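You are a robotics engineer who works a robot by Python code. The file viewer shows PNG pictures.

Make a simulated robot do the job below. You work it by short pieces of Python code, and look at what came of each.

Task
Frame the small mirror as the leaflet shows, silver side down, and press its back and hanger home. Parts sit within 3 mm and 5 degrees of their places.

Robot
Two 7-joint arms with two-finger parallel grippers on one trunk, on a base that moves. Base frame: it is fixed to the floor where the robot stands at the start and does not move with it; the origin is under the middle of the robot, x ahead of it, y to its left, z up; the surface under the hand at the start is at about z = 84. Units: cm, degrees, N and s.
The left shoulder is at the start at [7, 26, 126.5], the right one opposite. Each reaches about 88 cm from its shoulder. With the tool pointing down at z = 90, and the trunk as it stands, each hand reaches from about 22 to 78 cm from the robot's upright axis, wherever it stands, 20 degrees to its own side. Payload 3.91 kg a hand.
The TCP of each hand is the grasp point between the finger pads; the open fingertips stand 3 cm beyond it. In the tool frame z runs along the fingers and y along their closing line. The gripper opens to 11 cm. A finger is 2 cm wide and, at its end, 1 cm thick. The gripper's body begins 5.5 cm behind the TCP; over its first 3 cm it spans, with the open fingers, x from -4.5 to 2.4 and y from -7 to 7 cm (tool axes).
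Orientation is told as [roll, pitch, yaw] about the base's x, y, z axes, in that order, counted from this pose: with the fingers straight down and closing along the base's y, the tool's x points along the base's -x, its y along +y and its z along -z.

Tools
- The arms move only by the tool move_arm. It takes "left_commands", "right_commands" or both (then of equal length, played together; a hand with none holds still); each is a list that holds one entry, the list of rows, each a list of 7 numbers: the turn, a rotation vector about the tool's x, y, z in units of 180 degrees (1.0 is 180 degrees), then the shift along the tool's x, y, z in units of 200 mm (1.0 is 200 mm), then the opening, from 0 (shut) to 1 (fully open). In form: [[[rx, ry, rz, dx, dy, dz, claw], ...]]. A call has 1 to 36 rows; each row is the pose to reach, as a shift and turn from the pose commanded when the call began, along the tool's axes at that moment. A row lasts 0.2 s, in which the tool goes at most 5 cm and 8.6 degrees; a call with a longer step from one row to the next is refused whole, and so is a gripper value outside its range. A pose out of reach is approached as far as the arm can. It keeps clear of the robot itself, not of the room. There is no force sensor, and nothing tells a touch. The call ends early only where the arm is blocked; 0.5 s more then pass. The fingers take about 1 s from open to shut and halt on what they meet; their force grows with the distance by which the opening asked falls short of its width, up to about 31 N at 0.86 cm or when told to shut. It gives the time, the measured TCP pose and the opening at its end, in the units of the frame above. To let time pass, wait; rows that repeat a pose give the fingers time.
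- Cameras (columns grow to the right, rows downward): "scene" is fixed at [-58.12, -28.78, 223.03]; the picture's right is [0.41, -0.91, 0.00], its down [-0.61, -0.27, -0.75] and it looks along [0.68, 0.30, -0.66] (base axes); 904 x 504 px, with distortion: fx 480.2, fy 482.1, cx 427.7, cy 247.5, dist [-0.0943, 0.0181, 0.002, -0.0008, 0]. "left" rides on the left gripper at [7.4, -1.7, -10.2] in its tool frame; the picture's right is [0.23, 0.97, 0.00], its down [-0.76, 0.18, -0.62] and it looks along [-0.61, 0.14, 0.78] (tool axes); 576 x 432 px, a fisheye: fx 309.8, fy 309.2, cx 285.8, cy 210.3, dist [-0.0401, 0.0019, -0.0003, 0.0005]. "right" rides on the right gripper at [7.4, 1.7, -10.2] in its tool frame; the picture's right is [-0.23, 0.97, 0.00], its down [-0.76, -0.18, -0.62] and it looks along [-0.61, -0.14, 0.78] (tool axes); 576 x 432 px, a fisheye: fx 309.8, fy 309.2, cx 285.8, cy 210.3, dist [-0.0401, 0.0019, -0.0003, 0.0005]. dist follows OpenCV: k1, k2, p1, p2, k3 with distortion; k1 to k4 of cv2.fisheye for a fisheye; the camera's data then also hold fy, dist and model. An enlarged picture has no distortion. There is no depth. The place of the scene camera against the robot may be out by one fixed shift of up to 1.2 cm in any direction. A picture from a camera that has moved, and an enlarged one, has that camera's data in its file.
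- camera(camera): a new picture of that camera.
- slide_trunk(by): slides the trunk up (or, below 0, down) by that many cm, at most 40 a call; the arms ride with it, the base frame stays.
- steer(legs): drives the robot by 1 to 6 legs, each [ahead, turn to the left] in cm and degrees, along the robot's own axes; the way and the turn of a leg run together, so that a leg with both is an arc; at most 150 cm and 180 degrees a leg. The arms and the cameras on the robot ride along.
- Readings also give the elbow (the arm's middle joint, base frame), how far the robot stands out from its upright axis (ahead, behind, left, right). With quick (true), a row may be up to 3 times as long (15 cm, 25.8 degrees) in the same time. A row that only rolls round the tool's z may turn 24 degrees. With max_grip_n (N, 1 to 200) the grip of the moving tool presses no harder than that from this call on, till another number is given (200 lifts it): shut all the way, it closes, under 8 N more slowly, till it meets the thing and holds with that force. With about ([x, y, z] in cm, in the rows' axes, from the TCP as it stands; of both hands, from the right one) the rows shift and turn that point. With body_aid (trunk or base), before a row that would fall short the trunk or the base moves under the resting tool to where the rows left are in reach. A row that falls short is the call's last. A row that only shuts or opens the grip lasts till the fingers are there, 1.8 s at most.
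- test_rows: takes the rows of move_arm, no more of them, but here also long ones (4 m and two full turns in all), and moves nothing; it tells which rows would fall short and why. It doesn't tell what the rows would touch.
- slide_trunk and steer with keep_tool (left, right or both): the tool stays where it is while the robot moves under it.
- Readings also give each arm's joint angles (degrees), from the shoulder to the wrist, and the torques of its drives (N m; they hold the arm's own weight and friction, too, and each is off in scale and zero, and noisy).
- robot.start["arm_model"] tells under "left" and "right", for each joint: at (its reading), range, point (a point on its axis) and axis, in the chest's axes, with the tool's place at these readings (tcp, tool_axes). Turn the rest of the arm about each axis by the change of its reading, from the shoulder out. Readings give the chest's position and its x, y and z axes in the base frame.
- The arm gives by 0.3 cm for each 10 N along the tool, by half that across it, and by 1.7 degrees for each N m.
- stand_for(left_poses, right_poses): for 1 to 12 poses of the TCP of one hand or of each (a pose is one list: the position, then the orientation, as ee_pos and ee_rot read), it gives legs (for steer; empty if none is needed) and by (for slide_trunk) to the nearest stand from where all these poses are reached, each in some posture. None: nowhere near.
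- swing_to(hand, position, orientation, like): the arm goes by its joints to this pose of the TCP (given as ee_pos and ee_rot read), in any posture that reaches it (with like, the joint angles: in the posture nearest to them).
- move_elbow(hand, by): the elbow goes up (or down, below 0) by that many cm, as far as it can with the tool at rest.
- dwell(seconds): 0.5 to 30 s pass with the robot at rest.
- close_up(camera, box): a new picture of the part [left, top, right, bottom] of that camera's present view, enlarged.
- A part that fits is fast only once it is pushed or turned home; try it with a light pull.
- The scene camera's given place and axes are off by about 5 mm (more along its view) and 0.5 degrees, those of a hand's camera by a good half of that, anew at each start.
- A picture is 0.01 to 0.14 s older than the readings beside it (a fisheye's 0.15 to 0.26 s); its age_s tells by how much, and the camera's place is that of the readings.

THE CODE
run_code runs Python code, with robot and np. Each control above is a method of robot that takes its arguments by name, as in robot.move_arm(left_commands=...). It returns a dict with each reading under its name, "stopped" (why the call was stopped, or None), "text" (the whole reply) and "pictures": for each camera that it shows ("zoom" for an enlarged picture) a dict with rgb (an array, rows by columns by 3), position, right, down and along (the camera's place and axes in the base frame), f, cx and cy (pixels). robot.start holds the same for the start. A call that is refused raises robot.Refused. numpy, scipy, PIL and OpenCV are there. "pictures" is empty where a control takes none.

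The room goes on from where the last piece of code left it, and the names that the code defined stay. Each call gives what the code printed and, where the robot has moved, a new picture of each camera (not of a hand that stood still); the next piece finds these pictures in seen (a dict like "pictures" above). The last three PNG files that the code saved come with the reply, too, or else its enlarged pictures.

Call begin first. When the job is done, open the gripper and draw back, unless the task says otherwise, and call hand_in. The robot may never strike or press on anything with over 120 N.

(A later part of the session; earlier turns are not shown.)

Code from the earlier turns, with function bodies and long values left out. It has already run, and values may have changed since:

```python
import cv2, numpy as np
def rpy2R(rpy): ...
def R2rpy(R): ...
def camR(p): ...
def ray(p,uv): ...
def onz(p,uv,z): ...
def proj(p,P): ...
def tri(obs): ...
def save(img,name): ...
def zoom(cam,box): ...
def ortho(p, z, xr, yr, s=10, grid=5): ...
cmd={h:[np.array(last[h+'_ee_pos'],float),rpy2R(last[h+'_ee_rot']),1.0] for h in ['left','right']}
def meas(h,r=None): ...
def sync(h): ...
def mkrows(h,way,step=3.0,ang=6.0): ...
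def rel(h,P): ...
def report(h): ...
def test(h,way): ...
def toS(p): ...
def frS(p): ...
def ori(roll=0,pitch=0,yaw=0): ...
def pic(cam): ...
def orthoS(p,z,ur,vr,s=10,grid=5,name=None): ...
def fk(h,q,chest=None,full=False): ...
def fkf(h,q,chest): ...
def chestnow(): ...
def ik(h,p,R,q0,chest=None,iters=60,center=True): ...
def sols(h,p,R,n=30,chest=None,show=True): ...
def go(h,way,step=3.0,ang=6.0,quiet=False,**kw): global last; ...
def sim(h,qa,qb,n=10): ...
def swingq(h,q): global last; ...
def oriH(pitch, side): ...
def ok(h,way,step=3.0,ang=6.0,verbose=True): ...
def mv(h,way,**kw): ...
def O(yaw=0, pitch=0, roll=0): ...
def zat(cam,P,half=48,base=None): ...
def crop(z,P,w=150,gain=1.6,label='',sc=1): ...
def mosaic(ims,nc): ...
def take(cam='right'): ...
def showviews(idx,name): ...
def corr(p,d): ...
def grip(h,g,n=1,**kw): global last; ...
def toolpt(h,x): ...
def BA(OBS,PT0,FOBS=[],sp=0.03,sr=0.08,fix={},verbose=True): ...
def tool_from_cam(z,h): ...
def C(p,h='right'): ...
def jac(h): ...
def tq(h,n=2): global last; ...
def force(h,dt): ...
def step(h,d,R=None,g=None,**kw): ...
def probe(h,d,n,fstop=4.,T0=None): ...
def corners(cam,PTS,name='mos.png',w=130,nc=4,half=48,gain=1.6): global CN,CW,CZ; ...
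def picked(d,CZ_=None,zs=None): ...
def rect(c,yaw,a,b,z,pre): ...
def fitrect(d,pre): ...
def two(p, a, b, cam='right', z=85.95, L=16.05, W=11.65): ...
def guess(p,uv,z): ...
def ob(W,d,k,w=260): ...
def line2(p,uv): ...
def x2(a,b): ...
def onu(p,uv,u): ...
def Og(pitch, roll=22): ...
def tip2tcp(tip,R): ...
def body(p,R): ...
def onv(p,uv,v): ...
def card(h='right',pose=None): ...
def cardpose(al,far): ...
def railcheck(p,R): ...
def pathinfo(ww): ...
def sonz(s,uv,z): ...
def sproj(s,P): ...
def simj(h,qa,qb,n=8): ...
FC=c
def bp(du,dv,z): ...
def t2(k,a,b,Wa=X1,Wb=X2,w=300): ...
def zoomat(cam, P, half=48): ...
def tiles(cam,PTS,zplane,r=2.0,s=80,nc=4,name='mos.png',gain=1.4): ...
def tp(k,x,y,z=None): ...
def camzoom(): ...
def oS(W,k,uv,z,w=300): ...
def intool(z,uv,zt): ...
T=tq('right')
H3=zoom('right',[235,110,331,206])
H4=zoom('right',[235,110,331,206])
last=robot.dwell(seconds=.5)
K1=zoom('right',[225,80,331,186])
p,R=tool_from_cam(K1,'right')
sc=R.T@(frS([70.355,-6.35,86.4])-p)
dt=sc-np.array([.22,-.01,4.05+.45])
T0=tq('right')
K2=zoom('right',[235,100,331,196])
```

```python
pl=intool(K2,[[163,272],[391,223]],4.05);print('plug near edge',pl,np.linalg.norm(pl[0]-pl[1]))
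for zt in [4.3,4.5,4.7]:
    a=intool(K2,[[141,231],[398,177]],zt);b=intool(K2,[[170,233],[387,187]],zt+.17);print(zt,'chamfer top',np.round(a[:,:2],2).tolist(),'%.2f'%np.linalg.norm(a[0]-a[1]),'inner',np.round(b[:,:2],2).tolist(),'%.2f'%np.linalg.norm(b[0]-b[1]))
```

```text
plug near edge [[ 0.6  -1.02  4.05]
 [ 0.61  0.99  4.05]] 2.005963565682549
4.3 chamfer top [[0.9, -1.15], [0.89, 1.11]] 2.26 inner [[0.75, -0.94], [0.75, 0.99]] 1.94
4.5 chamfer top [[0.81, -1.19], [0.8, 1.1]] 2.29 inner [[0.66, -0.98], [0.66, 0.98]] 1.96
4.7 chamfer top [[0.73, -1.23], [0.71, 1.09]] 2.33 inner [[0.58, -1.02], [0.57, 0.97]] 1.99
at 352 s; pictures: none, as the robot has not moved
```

```python
go('right',[(cmd['right'][0]+frS([.02,-.02,-.15]),None)],step=.2,quiet=True)
T0=probe('right',[0,0,-.13],14,4.,T0=T0)
K3=zoom('right',[235,100,331,196]);save(np.clip(K3['rgb']*1.4,0,255).astype(np.uint8),'z.png')
s3=zoom('scene',[555,322,595,352]);save(np.clip(s3['rgb']*1.6,0,255).astype(np.uint8),'s.png')
```

```text
cmd [70.5  -6.33 90.72] meas [70.54 -6.34 90.71] F [-0.2  0.2  0.4] dT [-0.2  0.1  0.1 -0.1 -0.   0.   0. ]
cmd [70.5  -6.33 90.59] meas [70.5  -6.32 90.53] F [-0.1  0.3  0. ] dT [ 0.1  0.2  0.  -0.  -0.   0.   0. ]
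cmd [70.5  -6.33 90.46] meas [70.63 -6.29 90.48] F [-0.   0.4  0.1] dT [-0.1  0.2  0.2 -0.  -0.  -0.   0. ]
cmd [70.5  -6.33 90.33] meas [70.6  -6.25 90.29] F [-0.   0.4  0.2] dT [-0.2  0.3  0.1 -0.  -0.  -0.   0. ]
cmd [70.5  -6.33 90.2 ] meas [70.56 -6.39 90.11] F [-0.8  0.6  0.5] dT [ 0.3  0.4  0.4 -0.1  0.   0.1  0. ]
cmd [70.5  -6.33 90.07] meas [70.54 -6.47 90.05] F [-0.   0.4 -0. ] dT [-0.1  0.2  0.2  0.   0.  -0.   0. ]
cmd [70.5  -6.33 89.94] meas [70.68 -6.45 89.88] F [-0.2  0.4  0.2] dT [-0.1  0.2  0.2  0.   0.   0.  -0. ]
cmd [70.5  -6.33 89.81] meas [70.64 -6.37 89.9 ] F [-0.1  0.4  0. ] dT [-0.2  0.3  0.1  0.1 -0.   0.   0. ]
cmd [70.5  -6.33 89.68] meas [70.59 -6.37 89.68] F [-0.6  0.5  1.1] dT [-0.3  0.4  0.1 -0.2  0.1  0.1  0. ]
cmd [70.5  -6.33 89.55] meas [70.57 -6.37 89.69] F [-1.4  0.1  2.8] dT [-0.9  0.3 -0.  -0.5  0.   0.3  0. ]
cmd [70.5  -6.33 89.42] meas [70.57 -6.37 89.69] F [-1.5  0.2  5.5] dT [-2.3  0.2  0.1 -1.3  0.   0.3  0.1]
at 368 s; pictures: scene, right, z.png, s.png
```

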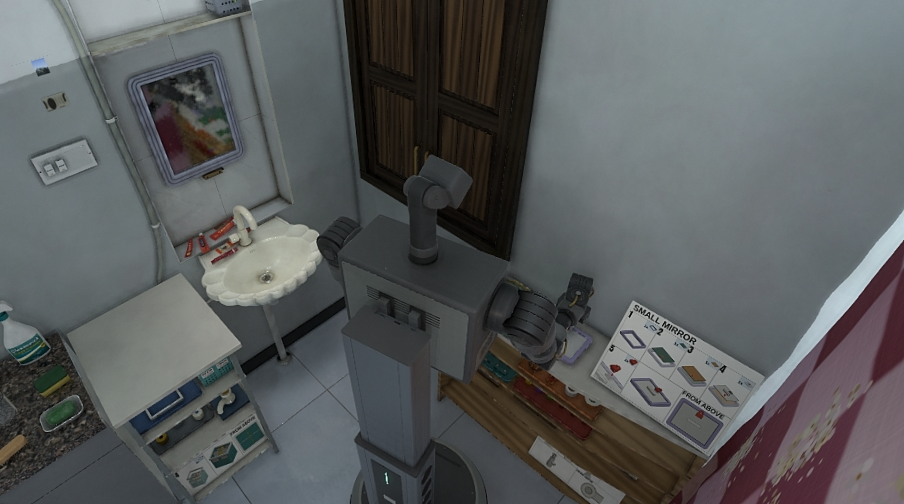

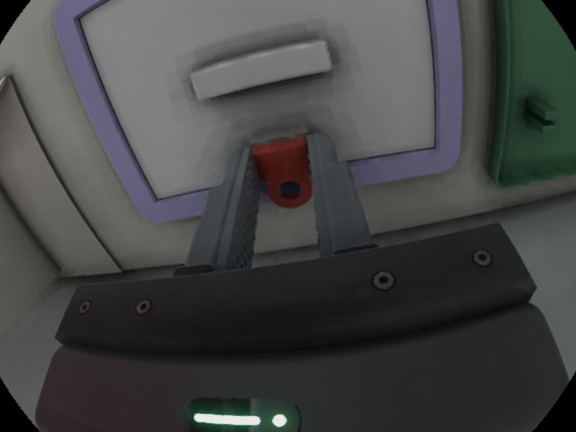

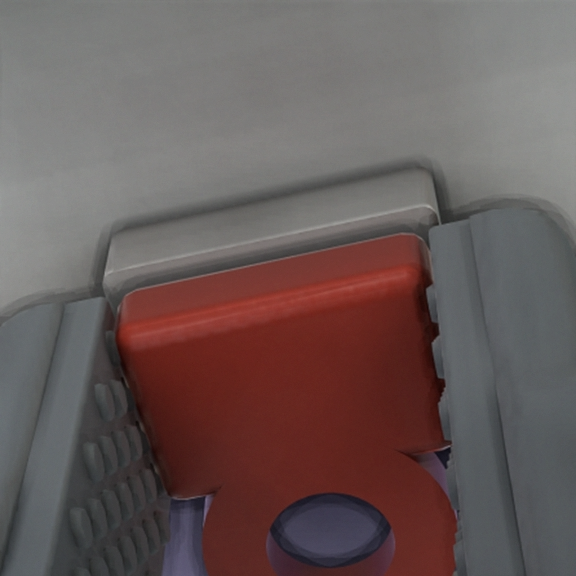

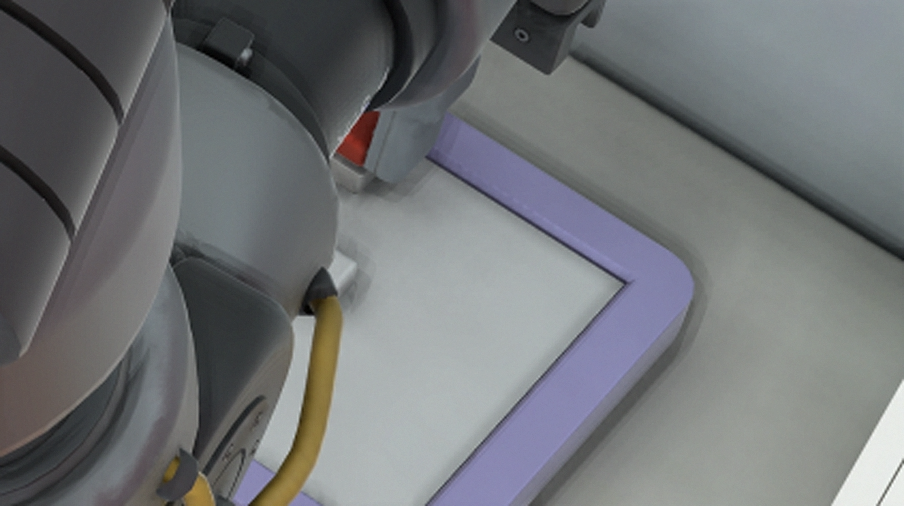

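```python
T0=probe('right',[0,0,-.15],9,21.,T0=T0)
go('right',[(frS([70.5,-6.33,89.62]),None)],step=.25,quiet=True);T=tq('right');print(toS(meas('right')[0]),force('right',T-T0))
za=zoom('right',[215,60,355,200]);sa=zoom('scene',[555,322,595,352])
for z in [89.85,90.05]:
    go('right',[(frS([70.5,-6.33,z]),None)],step=.15,quiet=True);T=tq('right',3);print(toS(meas('right')[0]),force('right',T-T0))
zb=zoom('right',[215,60,355,200]);sb=zoom('scene',[555,322,595,352])
save(np.clip(np.hstack([za['rgb'],zb['rgb']])*1.4,0,255).astype(np.uint8),'z.png')
save(np.clip(np.hstack([sa['rgb'][:,200:800],sb['rgb'][:,200:800]])*1.4,0,255).astype(np.uint8),'s.png')
```

```text
cmd [70.5  -6.33 89.27] meas [70.57 -6.36 89.69] F [-0.4 -0.7  6.8] dT [-3.5 -0.6 -0.3 -1.8 -0.1  0.2  0.1]
cmd [70.5  -6.33 89.12] meas [70.57 -6.36 89.69] F [-2.2 -0.   8.4] dT [-3.4 -0.2  0.4 -2.  -0.   0.4  0. ]
cmd [70.5  -6.33 88.97] meas [70.58 -6.36 89.68] F [-2.9 -0.2 11.9] dT [-4.9 -0.2  0.3 -2.8  0.   0.6  0. ]
cmd [70.5  -6.33 88.82] meas [70.58 -6.36 89.68] F [-3.2 -0.5 13.4] dT [-5.5 -0.5  0.3 -3.2 -0.   0.7 -0. ]
cmd [70.5  -6.33 88.67] meas [70.58 -6.36 89.68] F [-4.  -0.9 16.7] dT [-6.8 -0.6  0.  -4.  -0.   0.8  0. ]
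cmd [70.5  -6.33 88.52] meas [70.52 -6.4  89.59] F [-3.9 -0.9 17.6] dT [-7.5 -0.6  0.  -4.2  0.   0.8  0. ]
cmd [70.5  -6.33 88.37] meas [70.69 -6.23 89.61] F [-3.1 -0.2 19. ] dT [-8.8 -0.2 -0.2 -4.8  0.1  0.6  0.1]
cmd [70.5  -6.33 88.22] meas [70.69 -6.39 89.43] F [-3.4 -0.2 19.7] dT [-8.9 -0.4  0.2 -5.   0.   0.7  0. ]
cmd [70.5  -6.33 88.07] meas [70.62 -6.26 89.29] F [-3.4 -0.4 20. ] dT [-8.9 -0.5  0.2 -5.2  0.   0.7  0. ]
[70.51 -6.25 89.63] [ 1.12  0.35 -0.37]
[70.61 -6.32 89.86] [-0.18  0.22 -0.29]
[70.64 -6.35 89.86] [-0.08  0.53 -0.7 ]
at 387 s; pictures: scene, z.png, s.png
```

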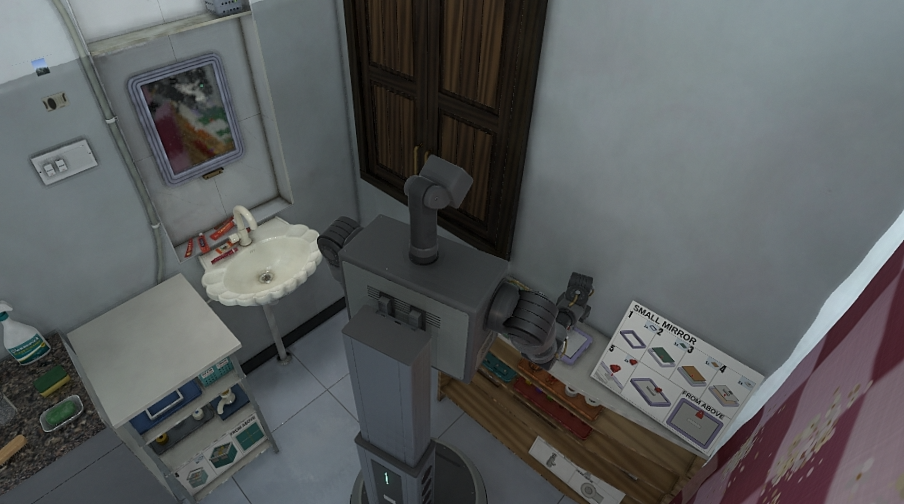

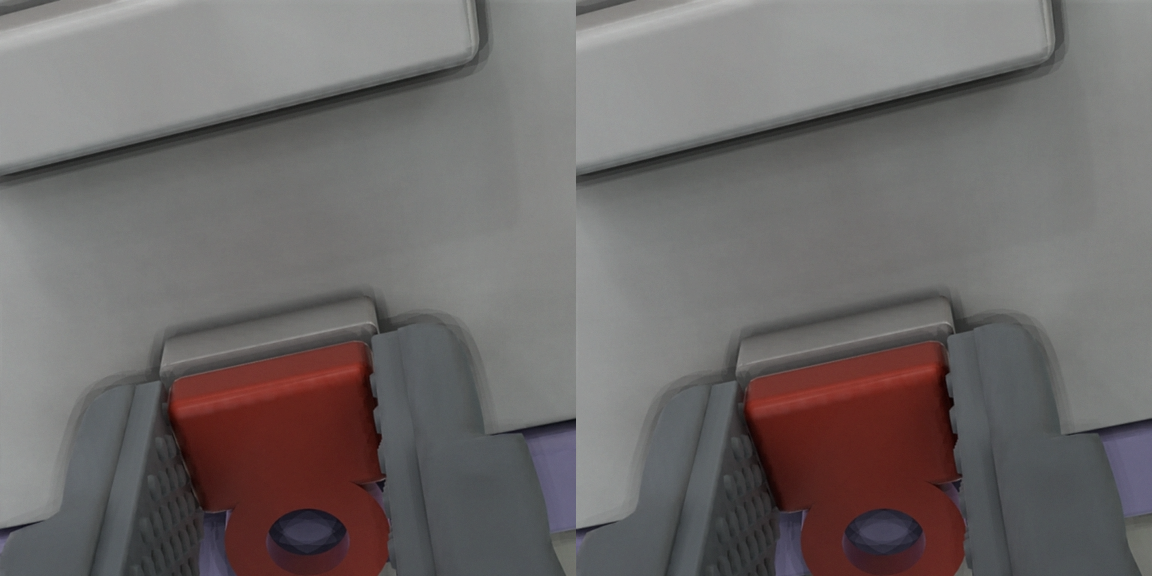

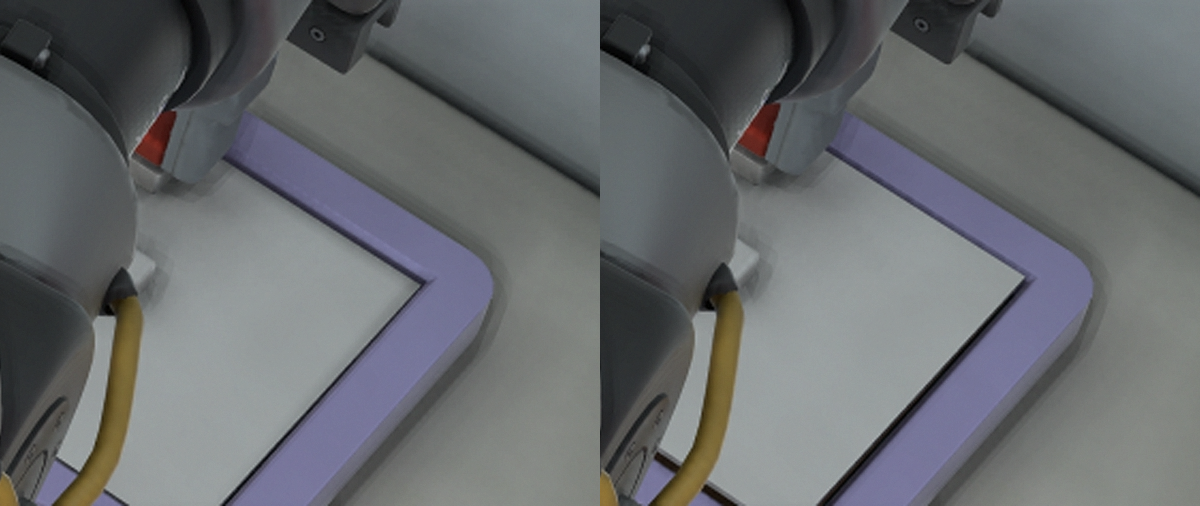

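```python
print(last['text'])
def ringpos(z):
    im=z['rgb'].astype(int);m=(im[...,0]>im[...,1]*1.8)&(im[...,0]>im[...,2]*1.8)&(im[...,0]>40)
    v,u=np.nonzero(m);n=np.c_[(u-z['cx'])/z['f'],(v-z['cy'])/z['f']];return np.round(np.percentile(n[:,1],[.5,5]),4)
print('hanger in picture',[ringpos(z) for z in [H4,K2,K3,za,zb]])
go('right',[(frS([70.5,-6.33,89.9]),None)],step=.15,quiet=True)
probe('right',[0,0,-.1],8,3.,T0=T0)
tiles('right',{'FR':[FC[0]+6.1,FC[1]-8.3,85.6],'FL':[FC[0]+6.1,FC[1]+8.3,85.6],'Rm':[FC[0]-1,FC[1]-8.3,85.6],'Lm':[FC[0]-1,FC[1]+8.3,85.6]},85.6,r=1.5,s=100)
s3=zoom('scene',[555,322,600,365]);save(np.clip(s3['rgb']*1.6,0,255).astype(np.uint8),'s.png')
```

```text
time_s: 387.0
left_ee_pos: [60.51, 22.9, 105.88]
left_ee_rot: [0.3, -48.2, -6.1]
left_grip_width: 11.02
left_joint angles: [4.9, -5.7, -18.7, 128.7, 83.2, -72.9, -72.8]
left_joint torques: [10.32, -3.78, 1.48, 5.13, -0.95, -0.1, -0.01]
left_elbow: [25.47, 24.84, 103.98]
right_ee_pos: [63.97, -30.63, 89.86]
right_ee_rot: [-0.1, -0.1, -20.2]
right_grip_width: 2.51
right_joint angles: [26.0, 1.8, 6.9, 70.3, -13.2, -96.5, 20.3]
right_joint torques: [15.56, 3.42, 0.01, 4.9, 0.25, -0.08, -0.17]
right_elbow: [33.38, -25.48, 108.55]
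trunk travel left (down, up): [-92.2, 1.8]
robot x, y, heading: [10.17, 4.99, -6.1]
stands out: [62.0, 28.4, 32.3, 35.7]
chest position: [10.17, 5.02, 141.14]
chest axes: [[0.9945, -0.1047, -0.0002], [0.1047, 0.9945, 0.0001], [0.0002, -0.0001, 1.0]]
hanger in picture [array([-0.24, -0.23]), array([-0.24, -0.23]), array([-0.24, -0.22]), array([-0.24, -0.22]), array([-0.24, -0.22])]
cmd [70.5  -6.33 89.8 ] meas [70.44 -6.42 89.8 ] F [-0.1  0.5 -0.2] dT [ 0.1  0.3  0.1  0.1  0.  -0.   0. ]
cmd [70.5  -6.33 89.7 ] meas [70.57 -6.39 89.74] F [ 0.   0.7 -0.5] dT [ 0.1  0.5  0.1  0.2  0.  -0.   0. ]
cmd [70.5  -6.33 89.6 ] meas [70.58 -6.37 89.57] F [0.1 0.7 0.9] dT [-0.7  0.2  0.5 -0.2  0.  -0.  -0. ]
cmd [70.5  -6.33 89.5 ] meas [70.59 -6.37 89.57] F [-0.3  0.5  2.1] dT [-1.   0.2  0.3 -0.6  0.   0.   0. ]
cmd [70.5  -6.33 89.4 ] meas [70.6  -6.35 89.56] F [-0.6  0.4  3.7] dT [-1.6  0.2  0.2 -1.   0.   0.1  0. ]
at 394 s; pictures: scene, right, mos.png, s.png
```

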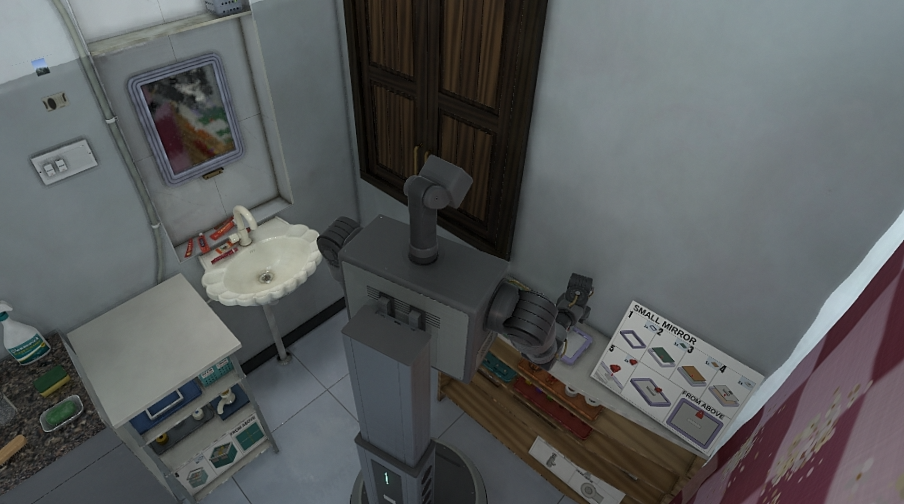

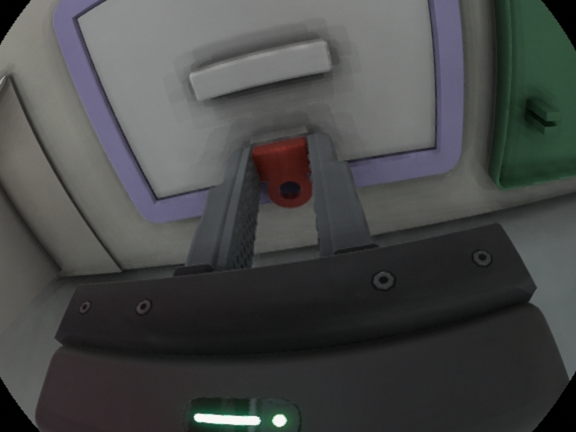

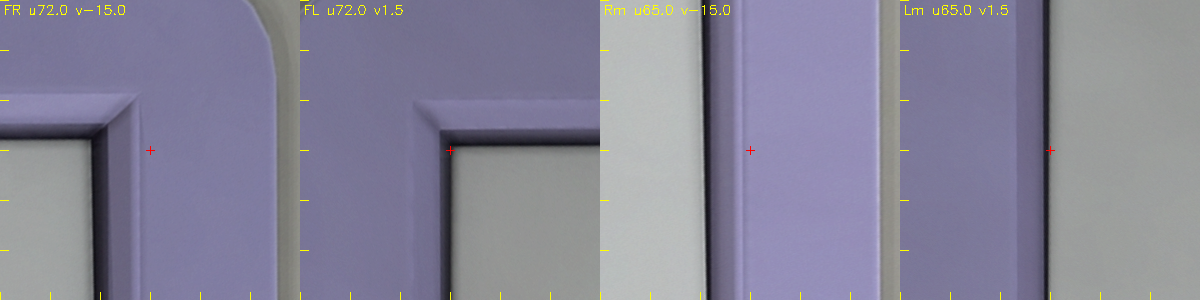

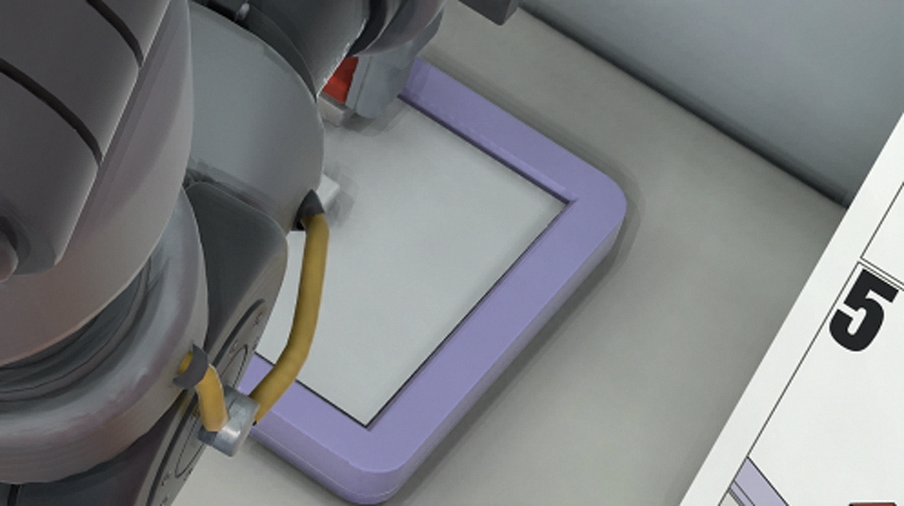

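```python
go('right',[(frS([70.5,-6.33,89.55]),None)],step=.15,quiet=True)
print(grip('right',.42,2))
go('right',[(cmd['right'][0]+[0,0,1.5],None),(cmd['right'][0]+frS([-1,0,3.2]),None)],step=.7)
mv('right',[(frS([66.5,-5,95]),O(-45,3),1),(frS([66,-3,98]),O(-90,3),1)],step=2,ang=6)
last=robot.dwell(seconds=.5)
PTS={**rect(FC,0,12.2,16.62,85.6,'f'),'han':[70.7,FC[1]+.1,86.8],'hR':[FC[0],FC[1]-2.9,86.6],'hL':[FC[0],FC[1]+2.9,86.6]}
C8=corners('right',PTS,w=170)
```

```text
4.57
right pos [ 62.93 -30.27  92.78] uvz [69.54 -6.38 92.78] rpy [  0.   -0.3 -20.2] w 4.57 err [ 0.02 -0.06  0.03] 0.4deg 
  q [24.6, 0.7, 8.3, 77.9, -13.5, -102.5, 19.5] tq [15.44, 3.04, -0.31, 4.61, 0.32, -0.04, -0.16] elbow [32.77, -24.62, 108.22] stopped: None
right pos [ 60.7  -25.97  97.91] uvz [65.95 -3.13 97.91] rpy [   2.7   -0.1 -110.6] w 11.0 err [-0.09 -0.1  -0.09] 0.4deg 
  q [21.9, 5.4, -13.0, 93.0, 22.8, -112.5, 94.0] tq [14.25, 2.82, 1.12, 4.63, 0.2, -0.02, -0.24] elbow [31.02, -26.51, 107.28] stopped: None
at 402 s; pictures: scene, right, mos.png
```

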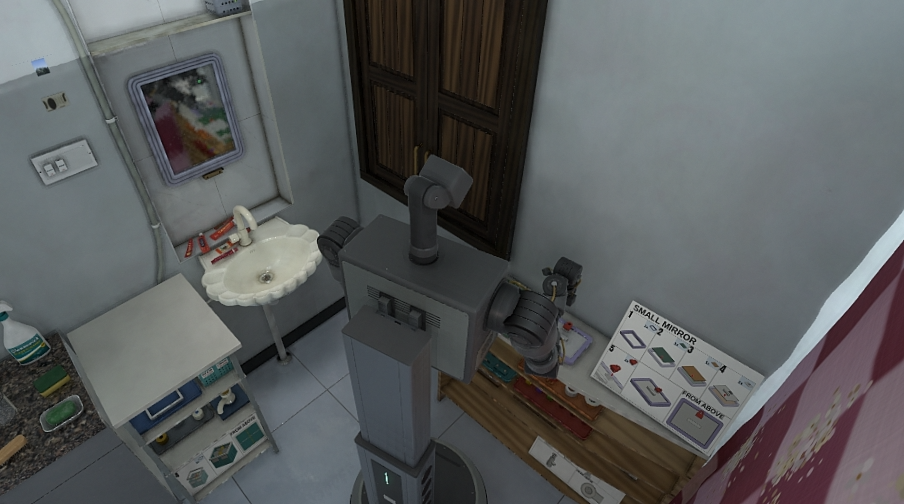

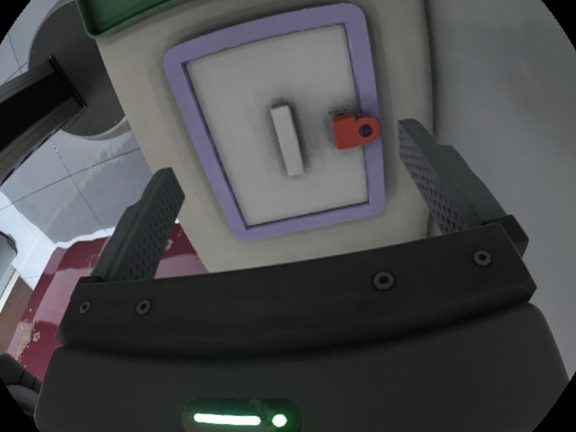

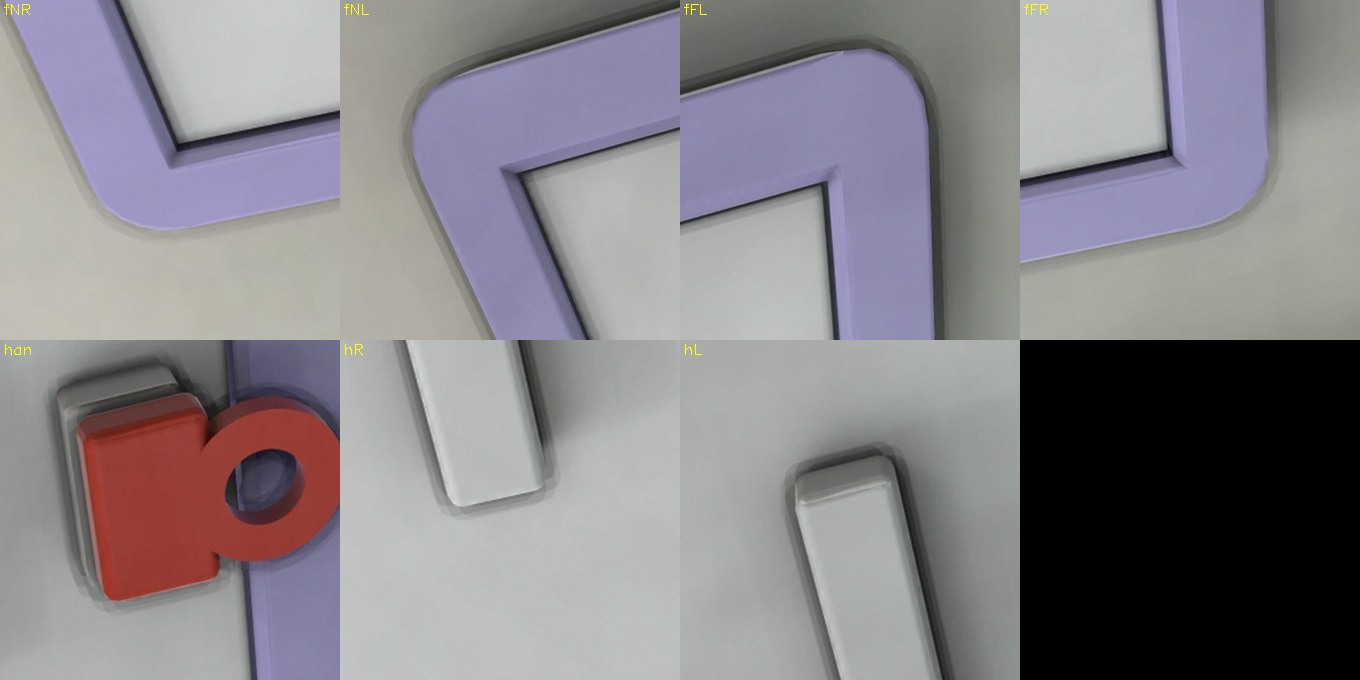

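```python
f=picked({'fNR':(170,168),'fNL':(499,168),'fFL':(838,166),'fFR':(1187,166)});FC,FY=fitrect(f,'f')
print(picked({'hR':(497,497),'hL':(842,495)},zs=86.6))
Rk=O(-90+FY,0)
mv('right',[(frS([FC[0],FC[1],92]),Rk,.23),(frS([FC[0],FC[1],91]),Rk,.23)],step=1)
last=robot.dwell(seconds=.5);print(last['right_grip_width'])
go('right',[(frS([FC[0],FC[1],90.2]),None)],step=.5)
zz=zoom('right',[210,70,370,230]);save(np.clip(zz['rgb']*1.3,0,255).astype(np.uint8),'z.png')
```

```text
f centre [66.03 -6.47] size 12.14 x 16.54 yaw 0.17 0.23
{'hR': array([66.02, -9.23, 86.6 ]), 'hL': array([66.  , -3.47, 86.6 ])}
right pos [ 59.6  -29.24  90.89] uvz [66.06 -6.57 90.89] rpy [   0.    -0.1 -110.2] w 2.55 err [-0.01 -0.11 -0.11] 0.1deg 
  q [19.1, 3.4, -5.1, 82.9, 22.4, -102.6, 86.0] tq [13.03, 2.93, 0.31, 4.86, 0.38, 0.12, -0.14] elbow [29.38, -25.14, 106.46] stopped: None
2.55
right pos [ 59.66 -29.22  90.12] uvz [66.11 -6.53 90.12] rpy [   0.     0.  -110.2] w 2.55 err [ 0.05 -0.09 -0.08] 0.0deg 
  q [19.0, 2.9, -4.5, 81.5, 22.4, -101.1, 85.6] tq [13.37, 2.52, 0.48, 4.61, 0.28, 0.07, -0.24] elbow [29.54, -25.23, 106.78] stopped: None
at 405 s; pictures: scene, right, z.png
```

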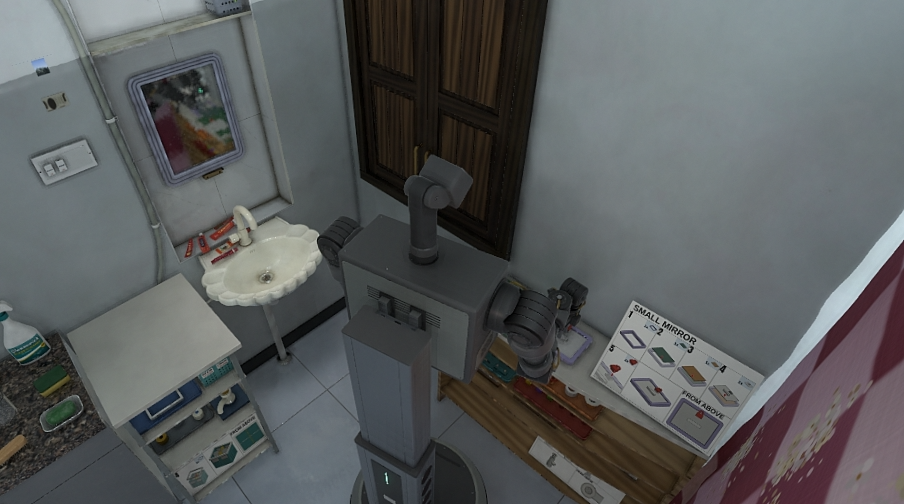

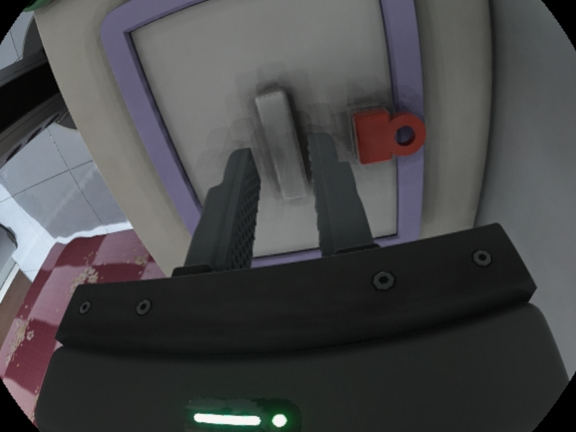

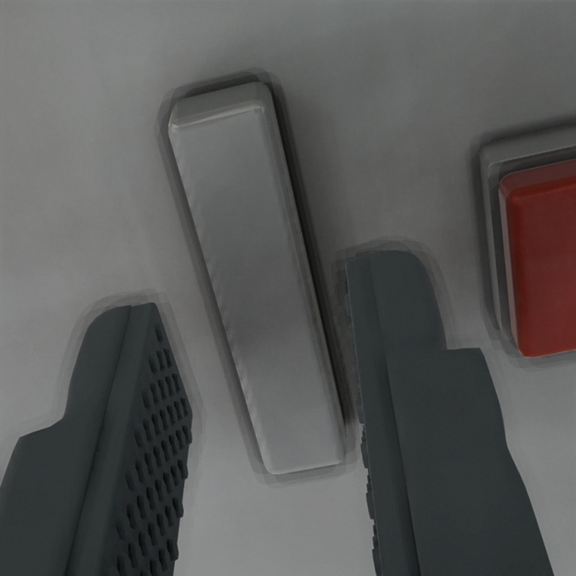

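```python
hh=intool(zz,[[170,130],[277,105],[268,472],[347,458]],3.45);print(hh);dy=hh[:,1].mean();print(dy)
p,R=meas('right')
go('right',[(cmd['right'][0]+R[:,1]*dy+[0,0,-1.3],None)],step=.5)
T0=probe('right',[0,0,-.12],8,1.5)
zt=toS(meas('right')[0])[2];print('plate touch',zt)
go('right',[(cmd['right'][0]+[0,0,.35],None)],step=.3,quiet=True)
print(grip('right',0,2,max_grip_n=7),grip('right',0,2,max_grip_n=200));T=tq('right');print(force('right',T-T0));zc0=cmd['right'][0].copy()
def cornerzoom(): return zoom('right',[80,0,176,96])
z0=cornerzoom()
probe('right',[0,0,-.12],7,9.,T0=T0)
z1_=cornerzoom()
go('right',[(zc0,None)],step=.2,quiet=True);print(toS(meas('right')[0]),force('right',tq('right')-T0));z2_=cornerzoom()
go('right',[(zc0+[0,0,.4],None)],step=.1,quiet=True);print(toS(meas('right')[0]),force('right',tq('right',4)-T0));z3_=cornerzoom()
save(np.clip(mosaic([z['rgb'] for z in [z0,z1_,z2_,z3_]],2)*1.4,0,255).astype(np.uint8),'z.png')
```

```text
[[ 3.07 -0.55  3.45]
 [ 3.07  0.87  3.45]
 [-2.58 -0.56  3.45]
 [-2.59  0.76  3.45]]
0.13158482797198343
right pos [ 59.62 -29.23  88.88] uvz [66.08 -6.56 88.88] rpy [   0.     0.  -110.2] w 2.55 err [-0.12 -0.05 -0.02] 0.0deg 
  q [19.1, 2.2, -3.6, 79.0, 22.2, -98.5, 85.0] tq [13.07, 2.9, 0.2, 4.7, 0.4, 0.01, -0.15] elbow [29.47, -24.62, 106.55] stopped: None
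cmd [66.17 -6.47 88.78] meas [66.21 -6.45 88.74] F [ 0.1 -0.1 -0.3] dT [-0.  -0.1 -0.   0.2 -0.  -0.  -0. ]
cmd [66.17 -6.47 88.66] meas [66.19 -6.43 88.63] F [-0.1 -0.1  0.1] dT [-0.1 -0.2  0.2  0.1  0.   0.  -0. ]
cmd [66.17 -6.47 88.54] meas [66.2  -6.45 88.64] F [-0.  -0.7  2.2] dT [-0.9 -0.4 -0.3 -0.6 -0.   0.  -0. ]
plate touch 88.64
1.36 1.33
[-0.15 -0.15  0.2 ]
cmd [66.17 -6.47 88.77] meas [66.22 -6.52 88.97] F [-1.  -0.7  3.8] dT [-1.4 -0.4 -0.2 -0.8 -0.   0.2 -0. ]
cmd [66.17 -6.47 88.65] meas [66.23 -6.52 88.96] F [-1.5 -0.9  5.4] dT [-1.8 -0.6  0.1 -1.2 -0.2  0.3 -0.1]
cmd [66.17 -6.47 88.53] meas [66.23 -6.52 88.96] F [-2.  -1.4  7.3] dT [-2.3 -0.6 -0.5 -1.7 -0.   0.4  0. ]
cmd [66.17 -6.47 88.41] meas [66.23 -6.52 88.96] F [-2.2 -0.9  8.5] dT [-3.1 -0.7  0.2 -1.8 -0.2  0.5 -0.1]
cmd [66.17 -6.47 88.29] meas [66.23 -6.52 88.96] F [-2.8 -1.5 10.1] dT [-3.5 -0.9 -0.1 -2.2 -0.2  0.6 -0. ]
[66.23 -6.51 88.97] [-0.07 -0.18 -0.08]
[66.18 -6.53 89.15] [-0.08 -0.36 -2.05]
at 427 s; pictures: scene, right, z.png
```

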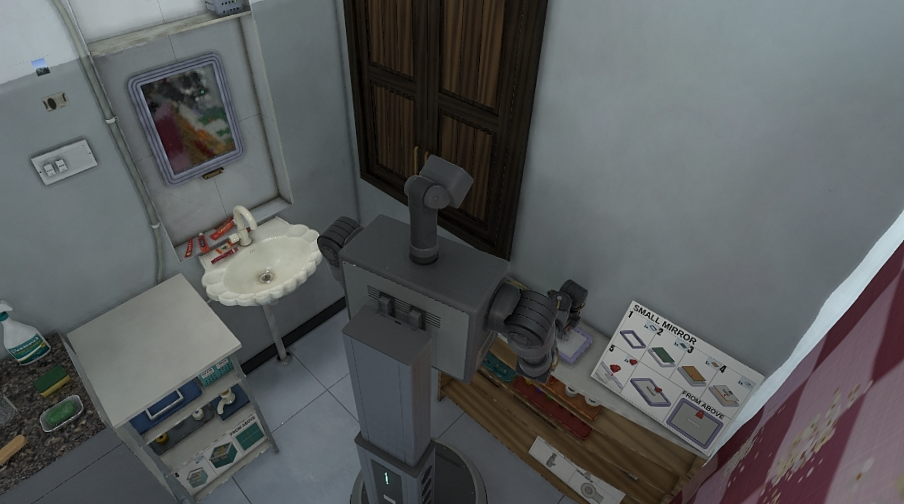

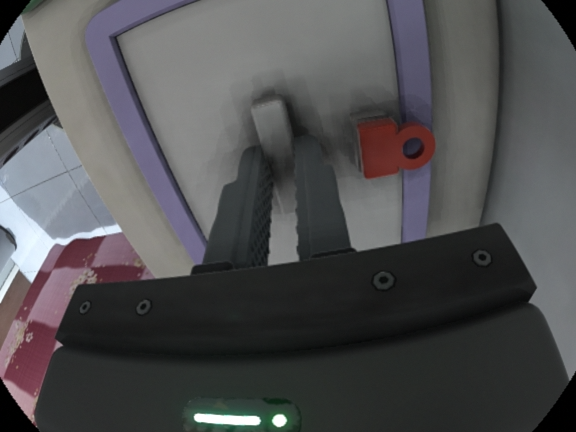

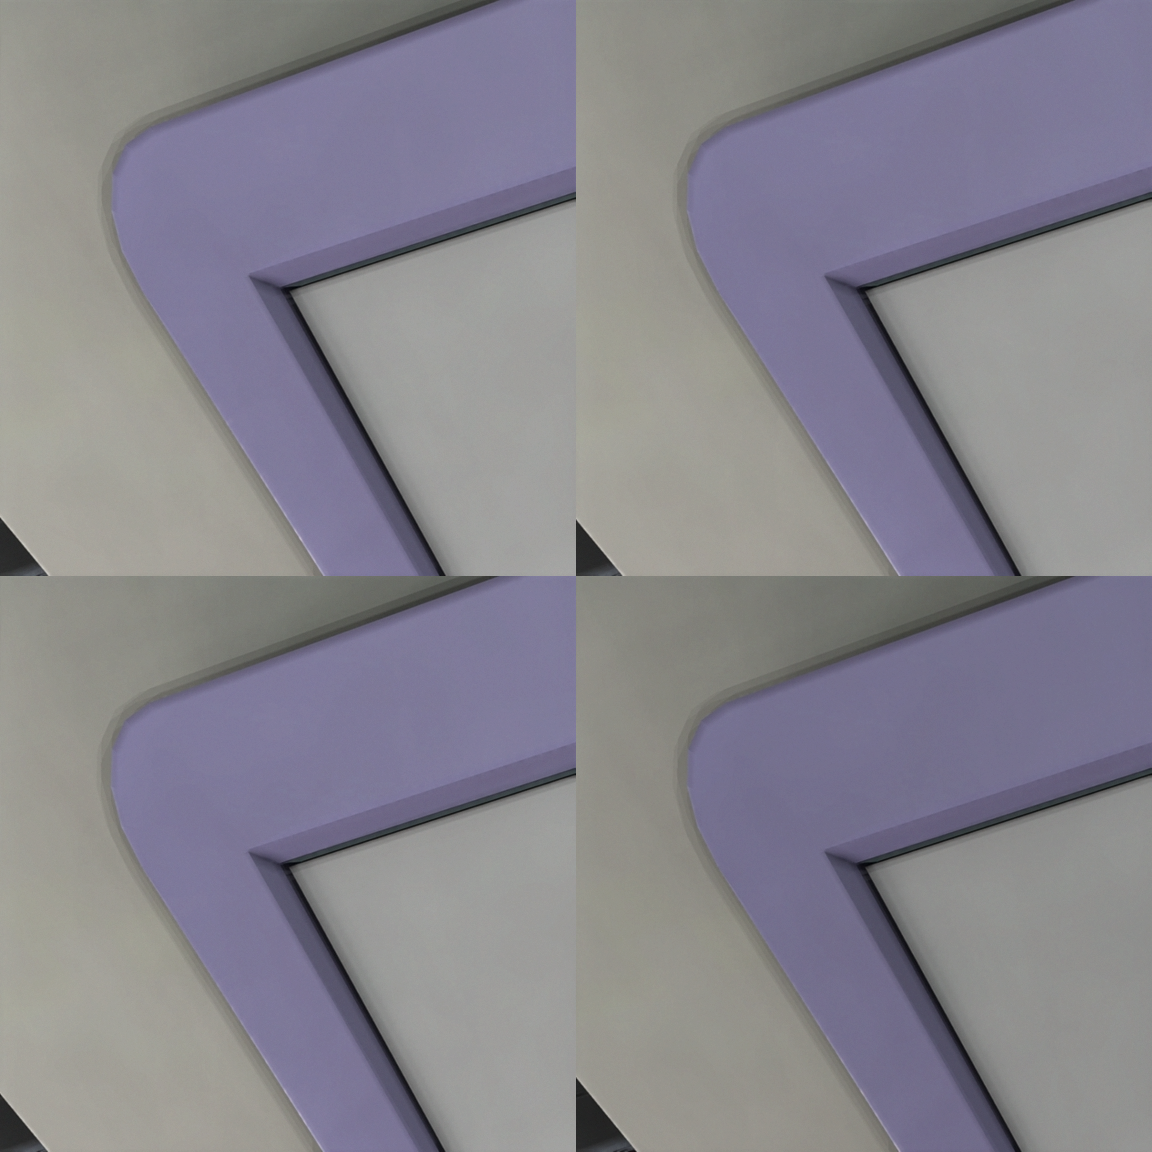

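```python
sa=zoom('scene',[555,322,600,365])
go('right',[(zc0+[0,0,.8],None)],step=.1,quiet=True);print(toS(meas('right')[0]),force('right',tq('right',6)-T0));z4_=cornerzoom()
sb=zoom('scene',[555,322,600,365])
go('right',[(zc0+[0,0,.2],None)],step=.12,quiet=True)
probe('right',[0,0,-.1],6,2.,T0=T0)
sc_=zoom('scene',[555,322,600,365])
print(grip('right',.23,2))
go('right',[(cmd['right'][0]+[0,0,1.5],None),(cmd['right'][0]+[0,0,3.8],None)],step=.7)
save(np.clip(np.hstack([z0['rgb'],z4_['rgb']])*1.4,0,255).astype(np.uint8),'z.png')
save(np.clip(np.hstack([s['rgb'][:,250:700] for s in [sa,sb,sc_]])*1.4,0,255).astype(np.uint8),'s.png')
```

```text
[66.41 -6.56 89.59] [-0.1   0.   -2.05]
cmd [66.17 -6.47 88.99] meas [66.3  -6.43 88.88] F [ 0.2 -0.2 -2.2] dT [ 0.9 -0.2  0.1  0.7 -0.  -0.  -0.1]
cmd [66.17 -6.47 88.89] meas [66.3  -6.43 88.88] F [-0.  -0.2 -2. ] dT [ 1.  -0.2  0.2  0.6 -0.1 -0.  -0.1]
cmd [66.17 -6.47 88.79] meas [66.3  -6.43 88.88] F [-0.1 -0.4  1.6] dT [-0.8 -0.3 -0.2 -0.4  0.   0.   0.1]
cmd [66.17 -6.47 88.69] meas [66.3  -6.43 88.88] F [-0.1 -0.3  1.6] dT [-0.8 -0.6  0.4 -0.4 -0.2  0.  -0.1]
cmd [66.17 -6.47 88.59] meas [66.3  -6.43 88.87] F [-0.6 -0.5  3.4] dT [-1.4 -0.5  0.2 -0.7 -0.2  0.1 -0.1]
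2.49
right pos [ 59.9  -29.24  92.36] uvz [66.34 -6.47 92.36] rpy [   0.1    0.  -110.2] w 2.5 err [ 0.16 -0.06 -0.03] 0.1deg 
  q [19.8, 4.1, -6.0, 84.5, 23.2, -104.9, 86.1] tq [14.02, 3.29, 0.59, 4.54, 0.31, -0.12, -0.18] elbow [29.86, -25.7, 106.96] stopped: None
at 442 s; pictures: scene, right, z.png, s.png
```

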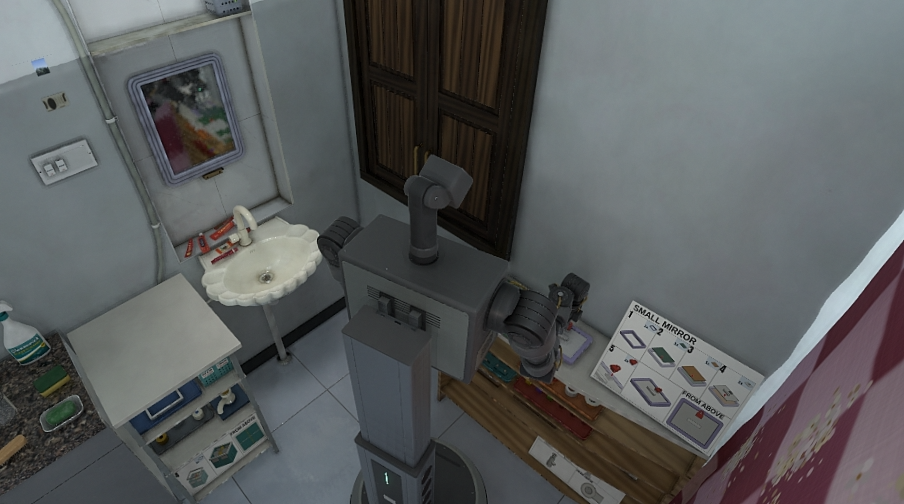

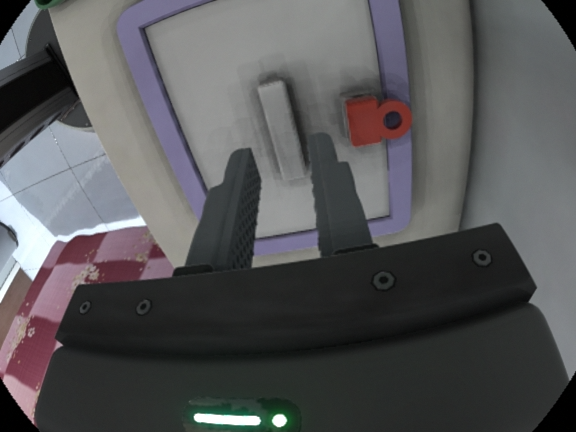

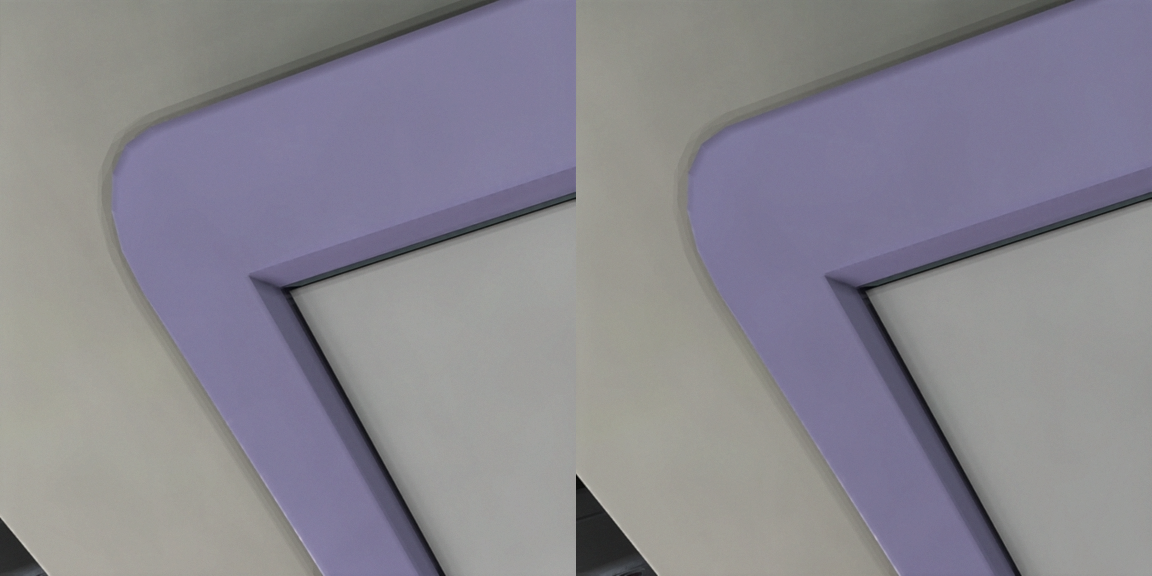

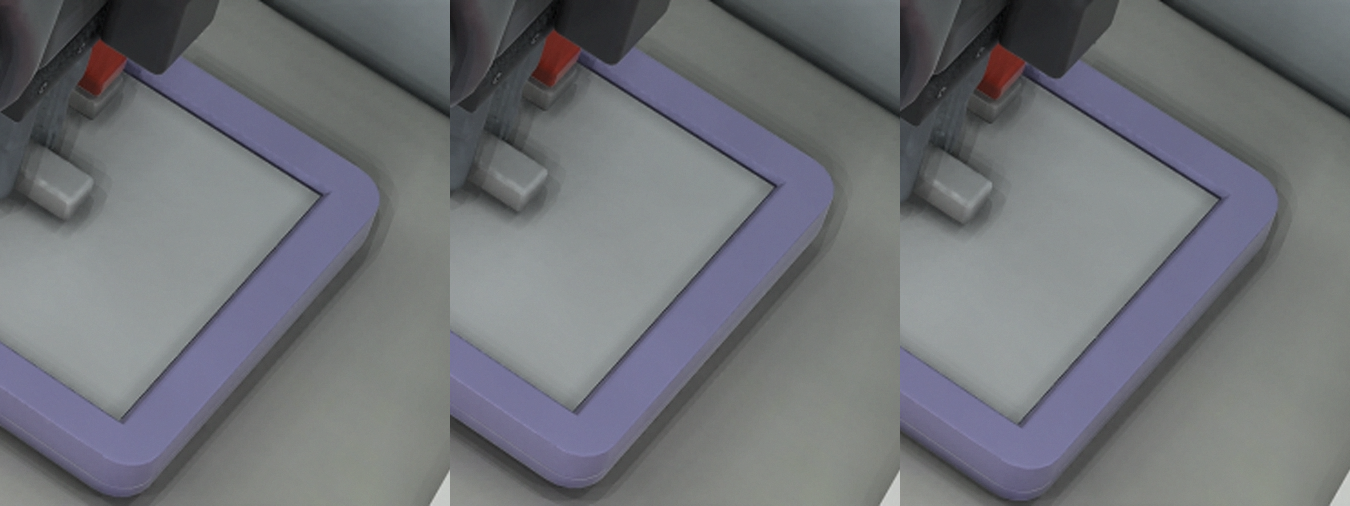

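```python
mv('right',[(frS([67,-6.4,93]),O(-45,0),.42),(frS([70.5,-6.35,92.6]),O(FY,0),.42)],step=2,ang=6)
last=robot.dwell(seconds=.5)
K5=zoom('right',[225,80,331,186]);save(np.clip(K5['rgb']*1.4,0,255).astype(np.uint8),'z.png')
orthoS(C(K5),87.25,(68.7,73.7),(-8.85,-3.85),s=120,grid=.5,name='o.png');print(toS(tool_from_cam(K5,'right')[0]))
```

```text
right pos [ 63.94 -30.59  92.57] uvz [70.6  -6.32 92.57] rpy [ -0.1   0.  -19.9] w 4.59 err [ 0.1  -0.01 -0.03] 0.4deg 
  q [26.3, 1.1, 7.8, 74.8, -12.8, -101.4, 19.1] tq [15.76, 3.62, -0.18, 4.55, 0.37, 0.08, -0.16] elbow [33.58, -24.89, 108.63] stopped: None
[70.59 -6.26 92.56]
at 446 s; pictures: scene, right, z.png, o.png
```

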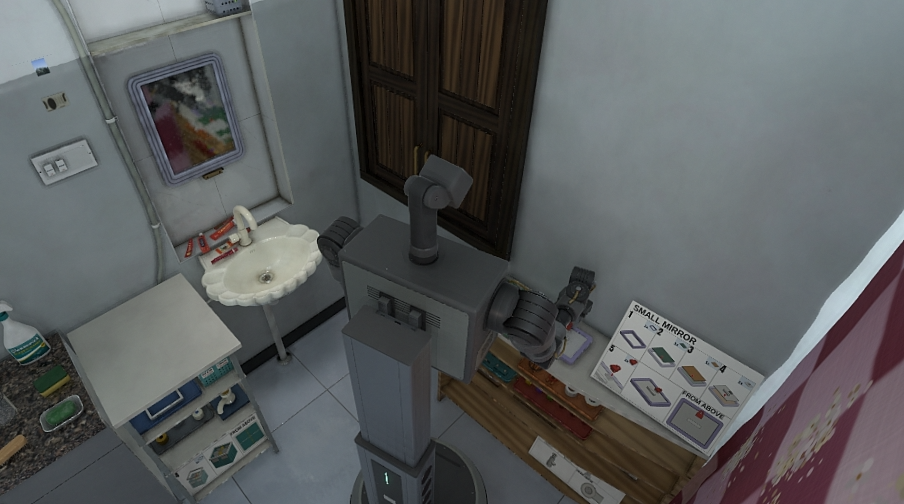

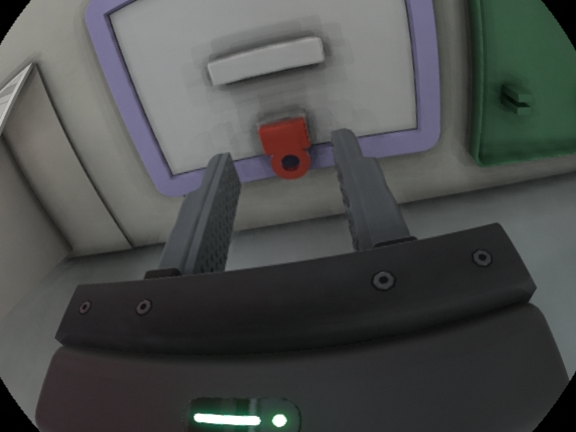

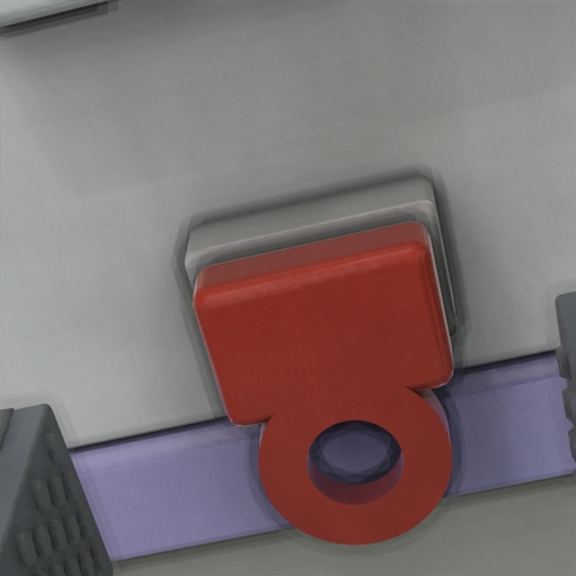

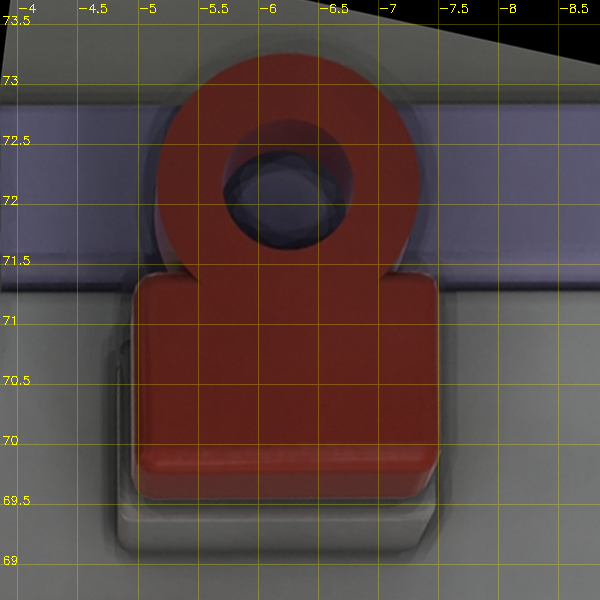

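```python
go('right',[(frS([70.52,-6.3,89.8]),O(FY-.2,0))],step=.5)
T0=tq('right',3)
print(grip('right',0,2,max_grip_n=7),grip('right',0,2,max_grip_n=200));print(force('right',tq('right')-T0));zc0=cmd['right'][0].copy()
def cz(): return zoom('right',[390,100,486,196])
z0=cz();sa=zoom('scene',[555,322,600,365])
probe('right',[0,0,-.12],5,6.,T0=T0)
go('right',[(zc0,None)],step=.15,quiet=True)
go('right',[(zc0+[0,0,.55],None)],step=.1,quiet=True);print(toS(meas('right')[0]),force('right',tq('right',4)-T0))
z4_=cz();sb=zoom('scene',[555,322,600,365]);K6=zoom('right',[235,100,331,196])
save(np.clip(np.hstack([z0['rgb'],z4_['rgb']])*1.4,0,255).astype(np.uint8),'z.png')
save(np.clip(np.hstack([s['rgb'][:,250:700] for s in [sa,sb]]+[K6['rgb'][:506]])*1.4,0,255).astype(np.uint8),'s.png')
```

```text
right pos [ 63.93 -30.56  89.77] uvz [70.58 -6.3  89.77] rpy [ -0.2   0.1 -20.1] w 4.59 err [ 0.06 -0.02 -0.03] 0.4deg 
  q [26.0, 1.8, 6.6, 70.0, -12.2, -96.3, 19.6] tq [15.07, 3.31, -0.05, 4.86, 0.34, 0.03, -0.18] elbow [33.45, -25.42, 108.52] stopped: None
2.55 2.49
[-0.78  0.33  0.55]
cmd [70.52 -6.3  89.68] meas [70.57 -6.36 89.78] F [-0.7 -0.3  2.6] dT [-0.9 -0.1 -0.  -0.7 -0.   0.1 -0. ]
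cmd [70.52 -6.3  89.56] meas [70.57 -6.36 89.78] F [-0.8 -0.6  4.3] dT [-1.8 -0.4 -0.2 -1.1 -0.   0.2  0. ]
cmd [70.52 -6.3  89.44] meas [70.57 -6.36 89.78] F [-1.2 -0.4  5.6] dT [-2.3 -0.4  0.2 -1.4 -0.   0.3 -0.1]
cmd [70.52 -6.3  89.32] meas [70.57 -6.36 89.78] F [-1.7 -0.7  7.6] dT [-3.  -0.6  0.1 -1.9 -0.   0.4 -0.1]
[70.7  -6.2  90.26] [ 0.67 -0.09 -1.8 ]
at 463 s; pictures: scene, right, z.png, s.png
```

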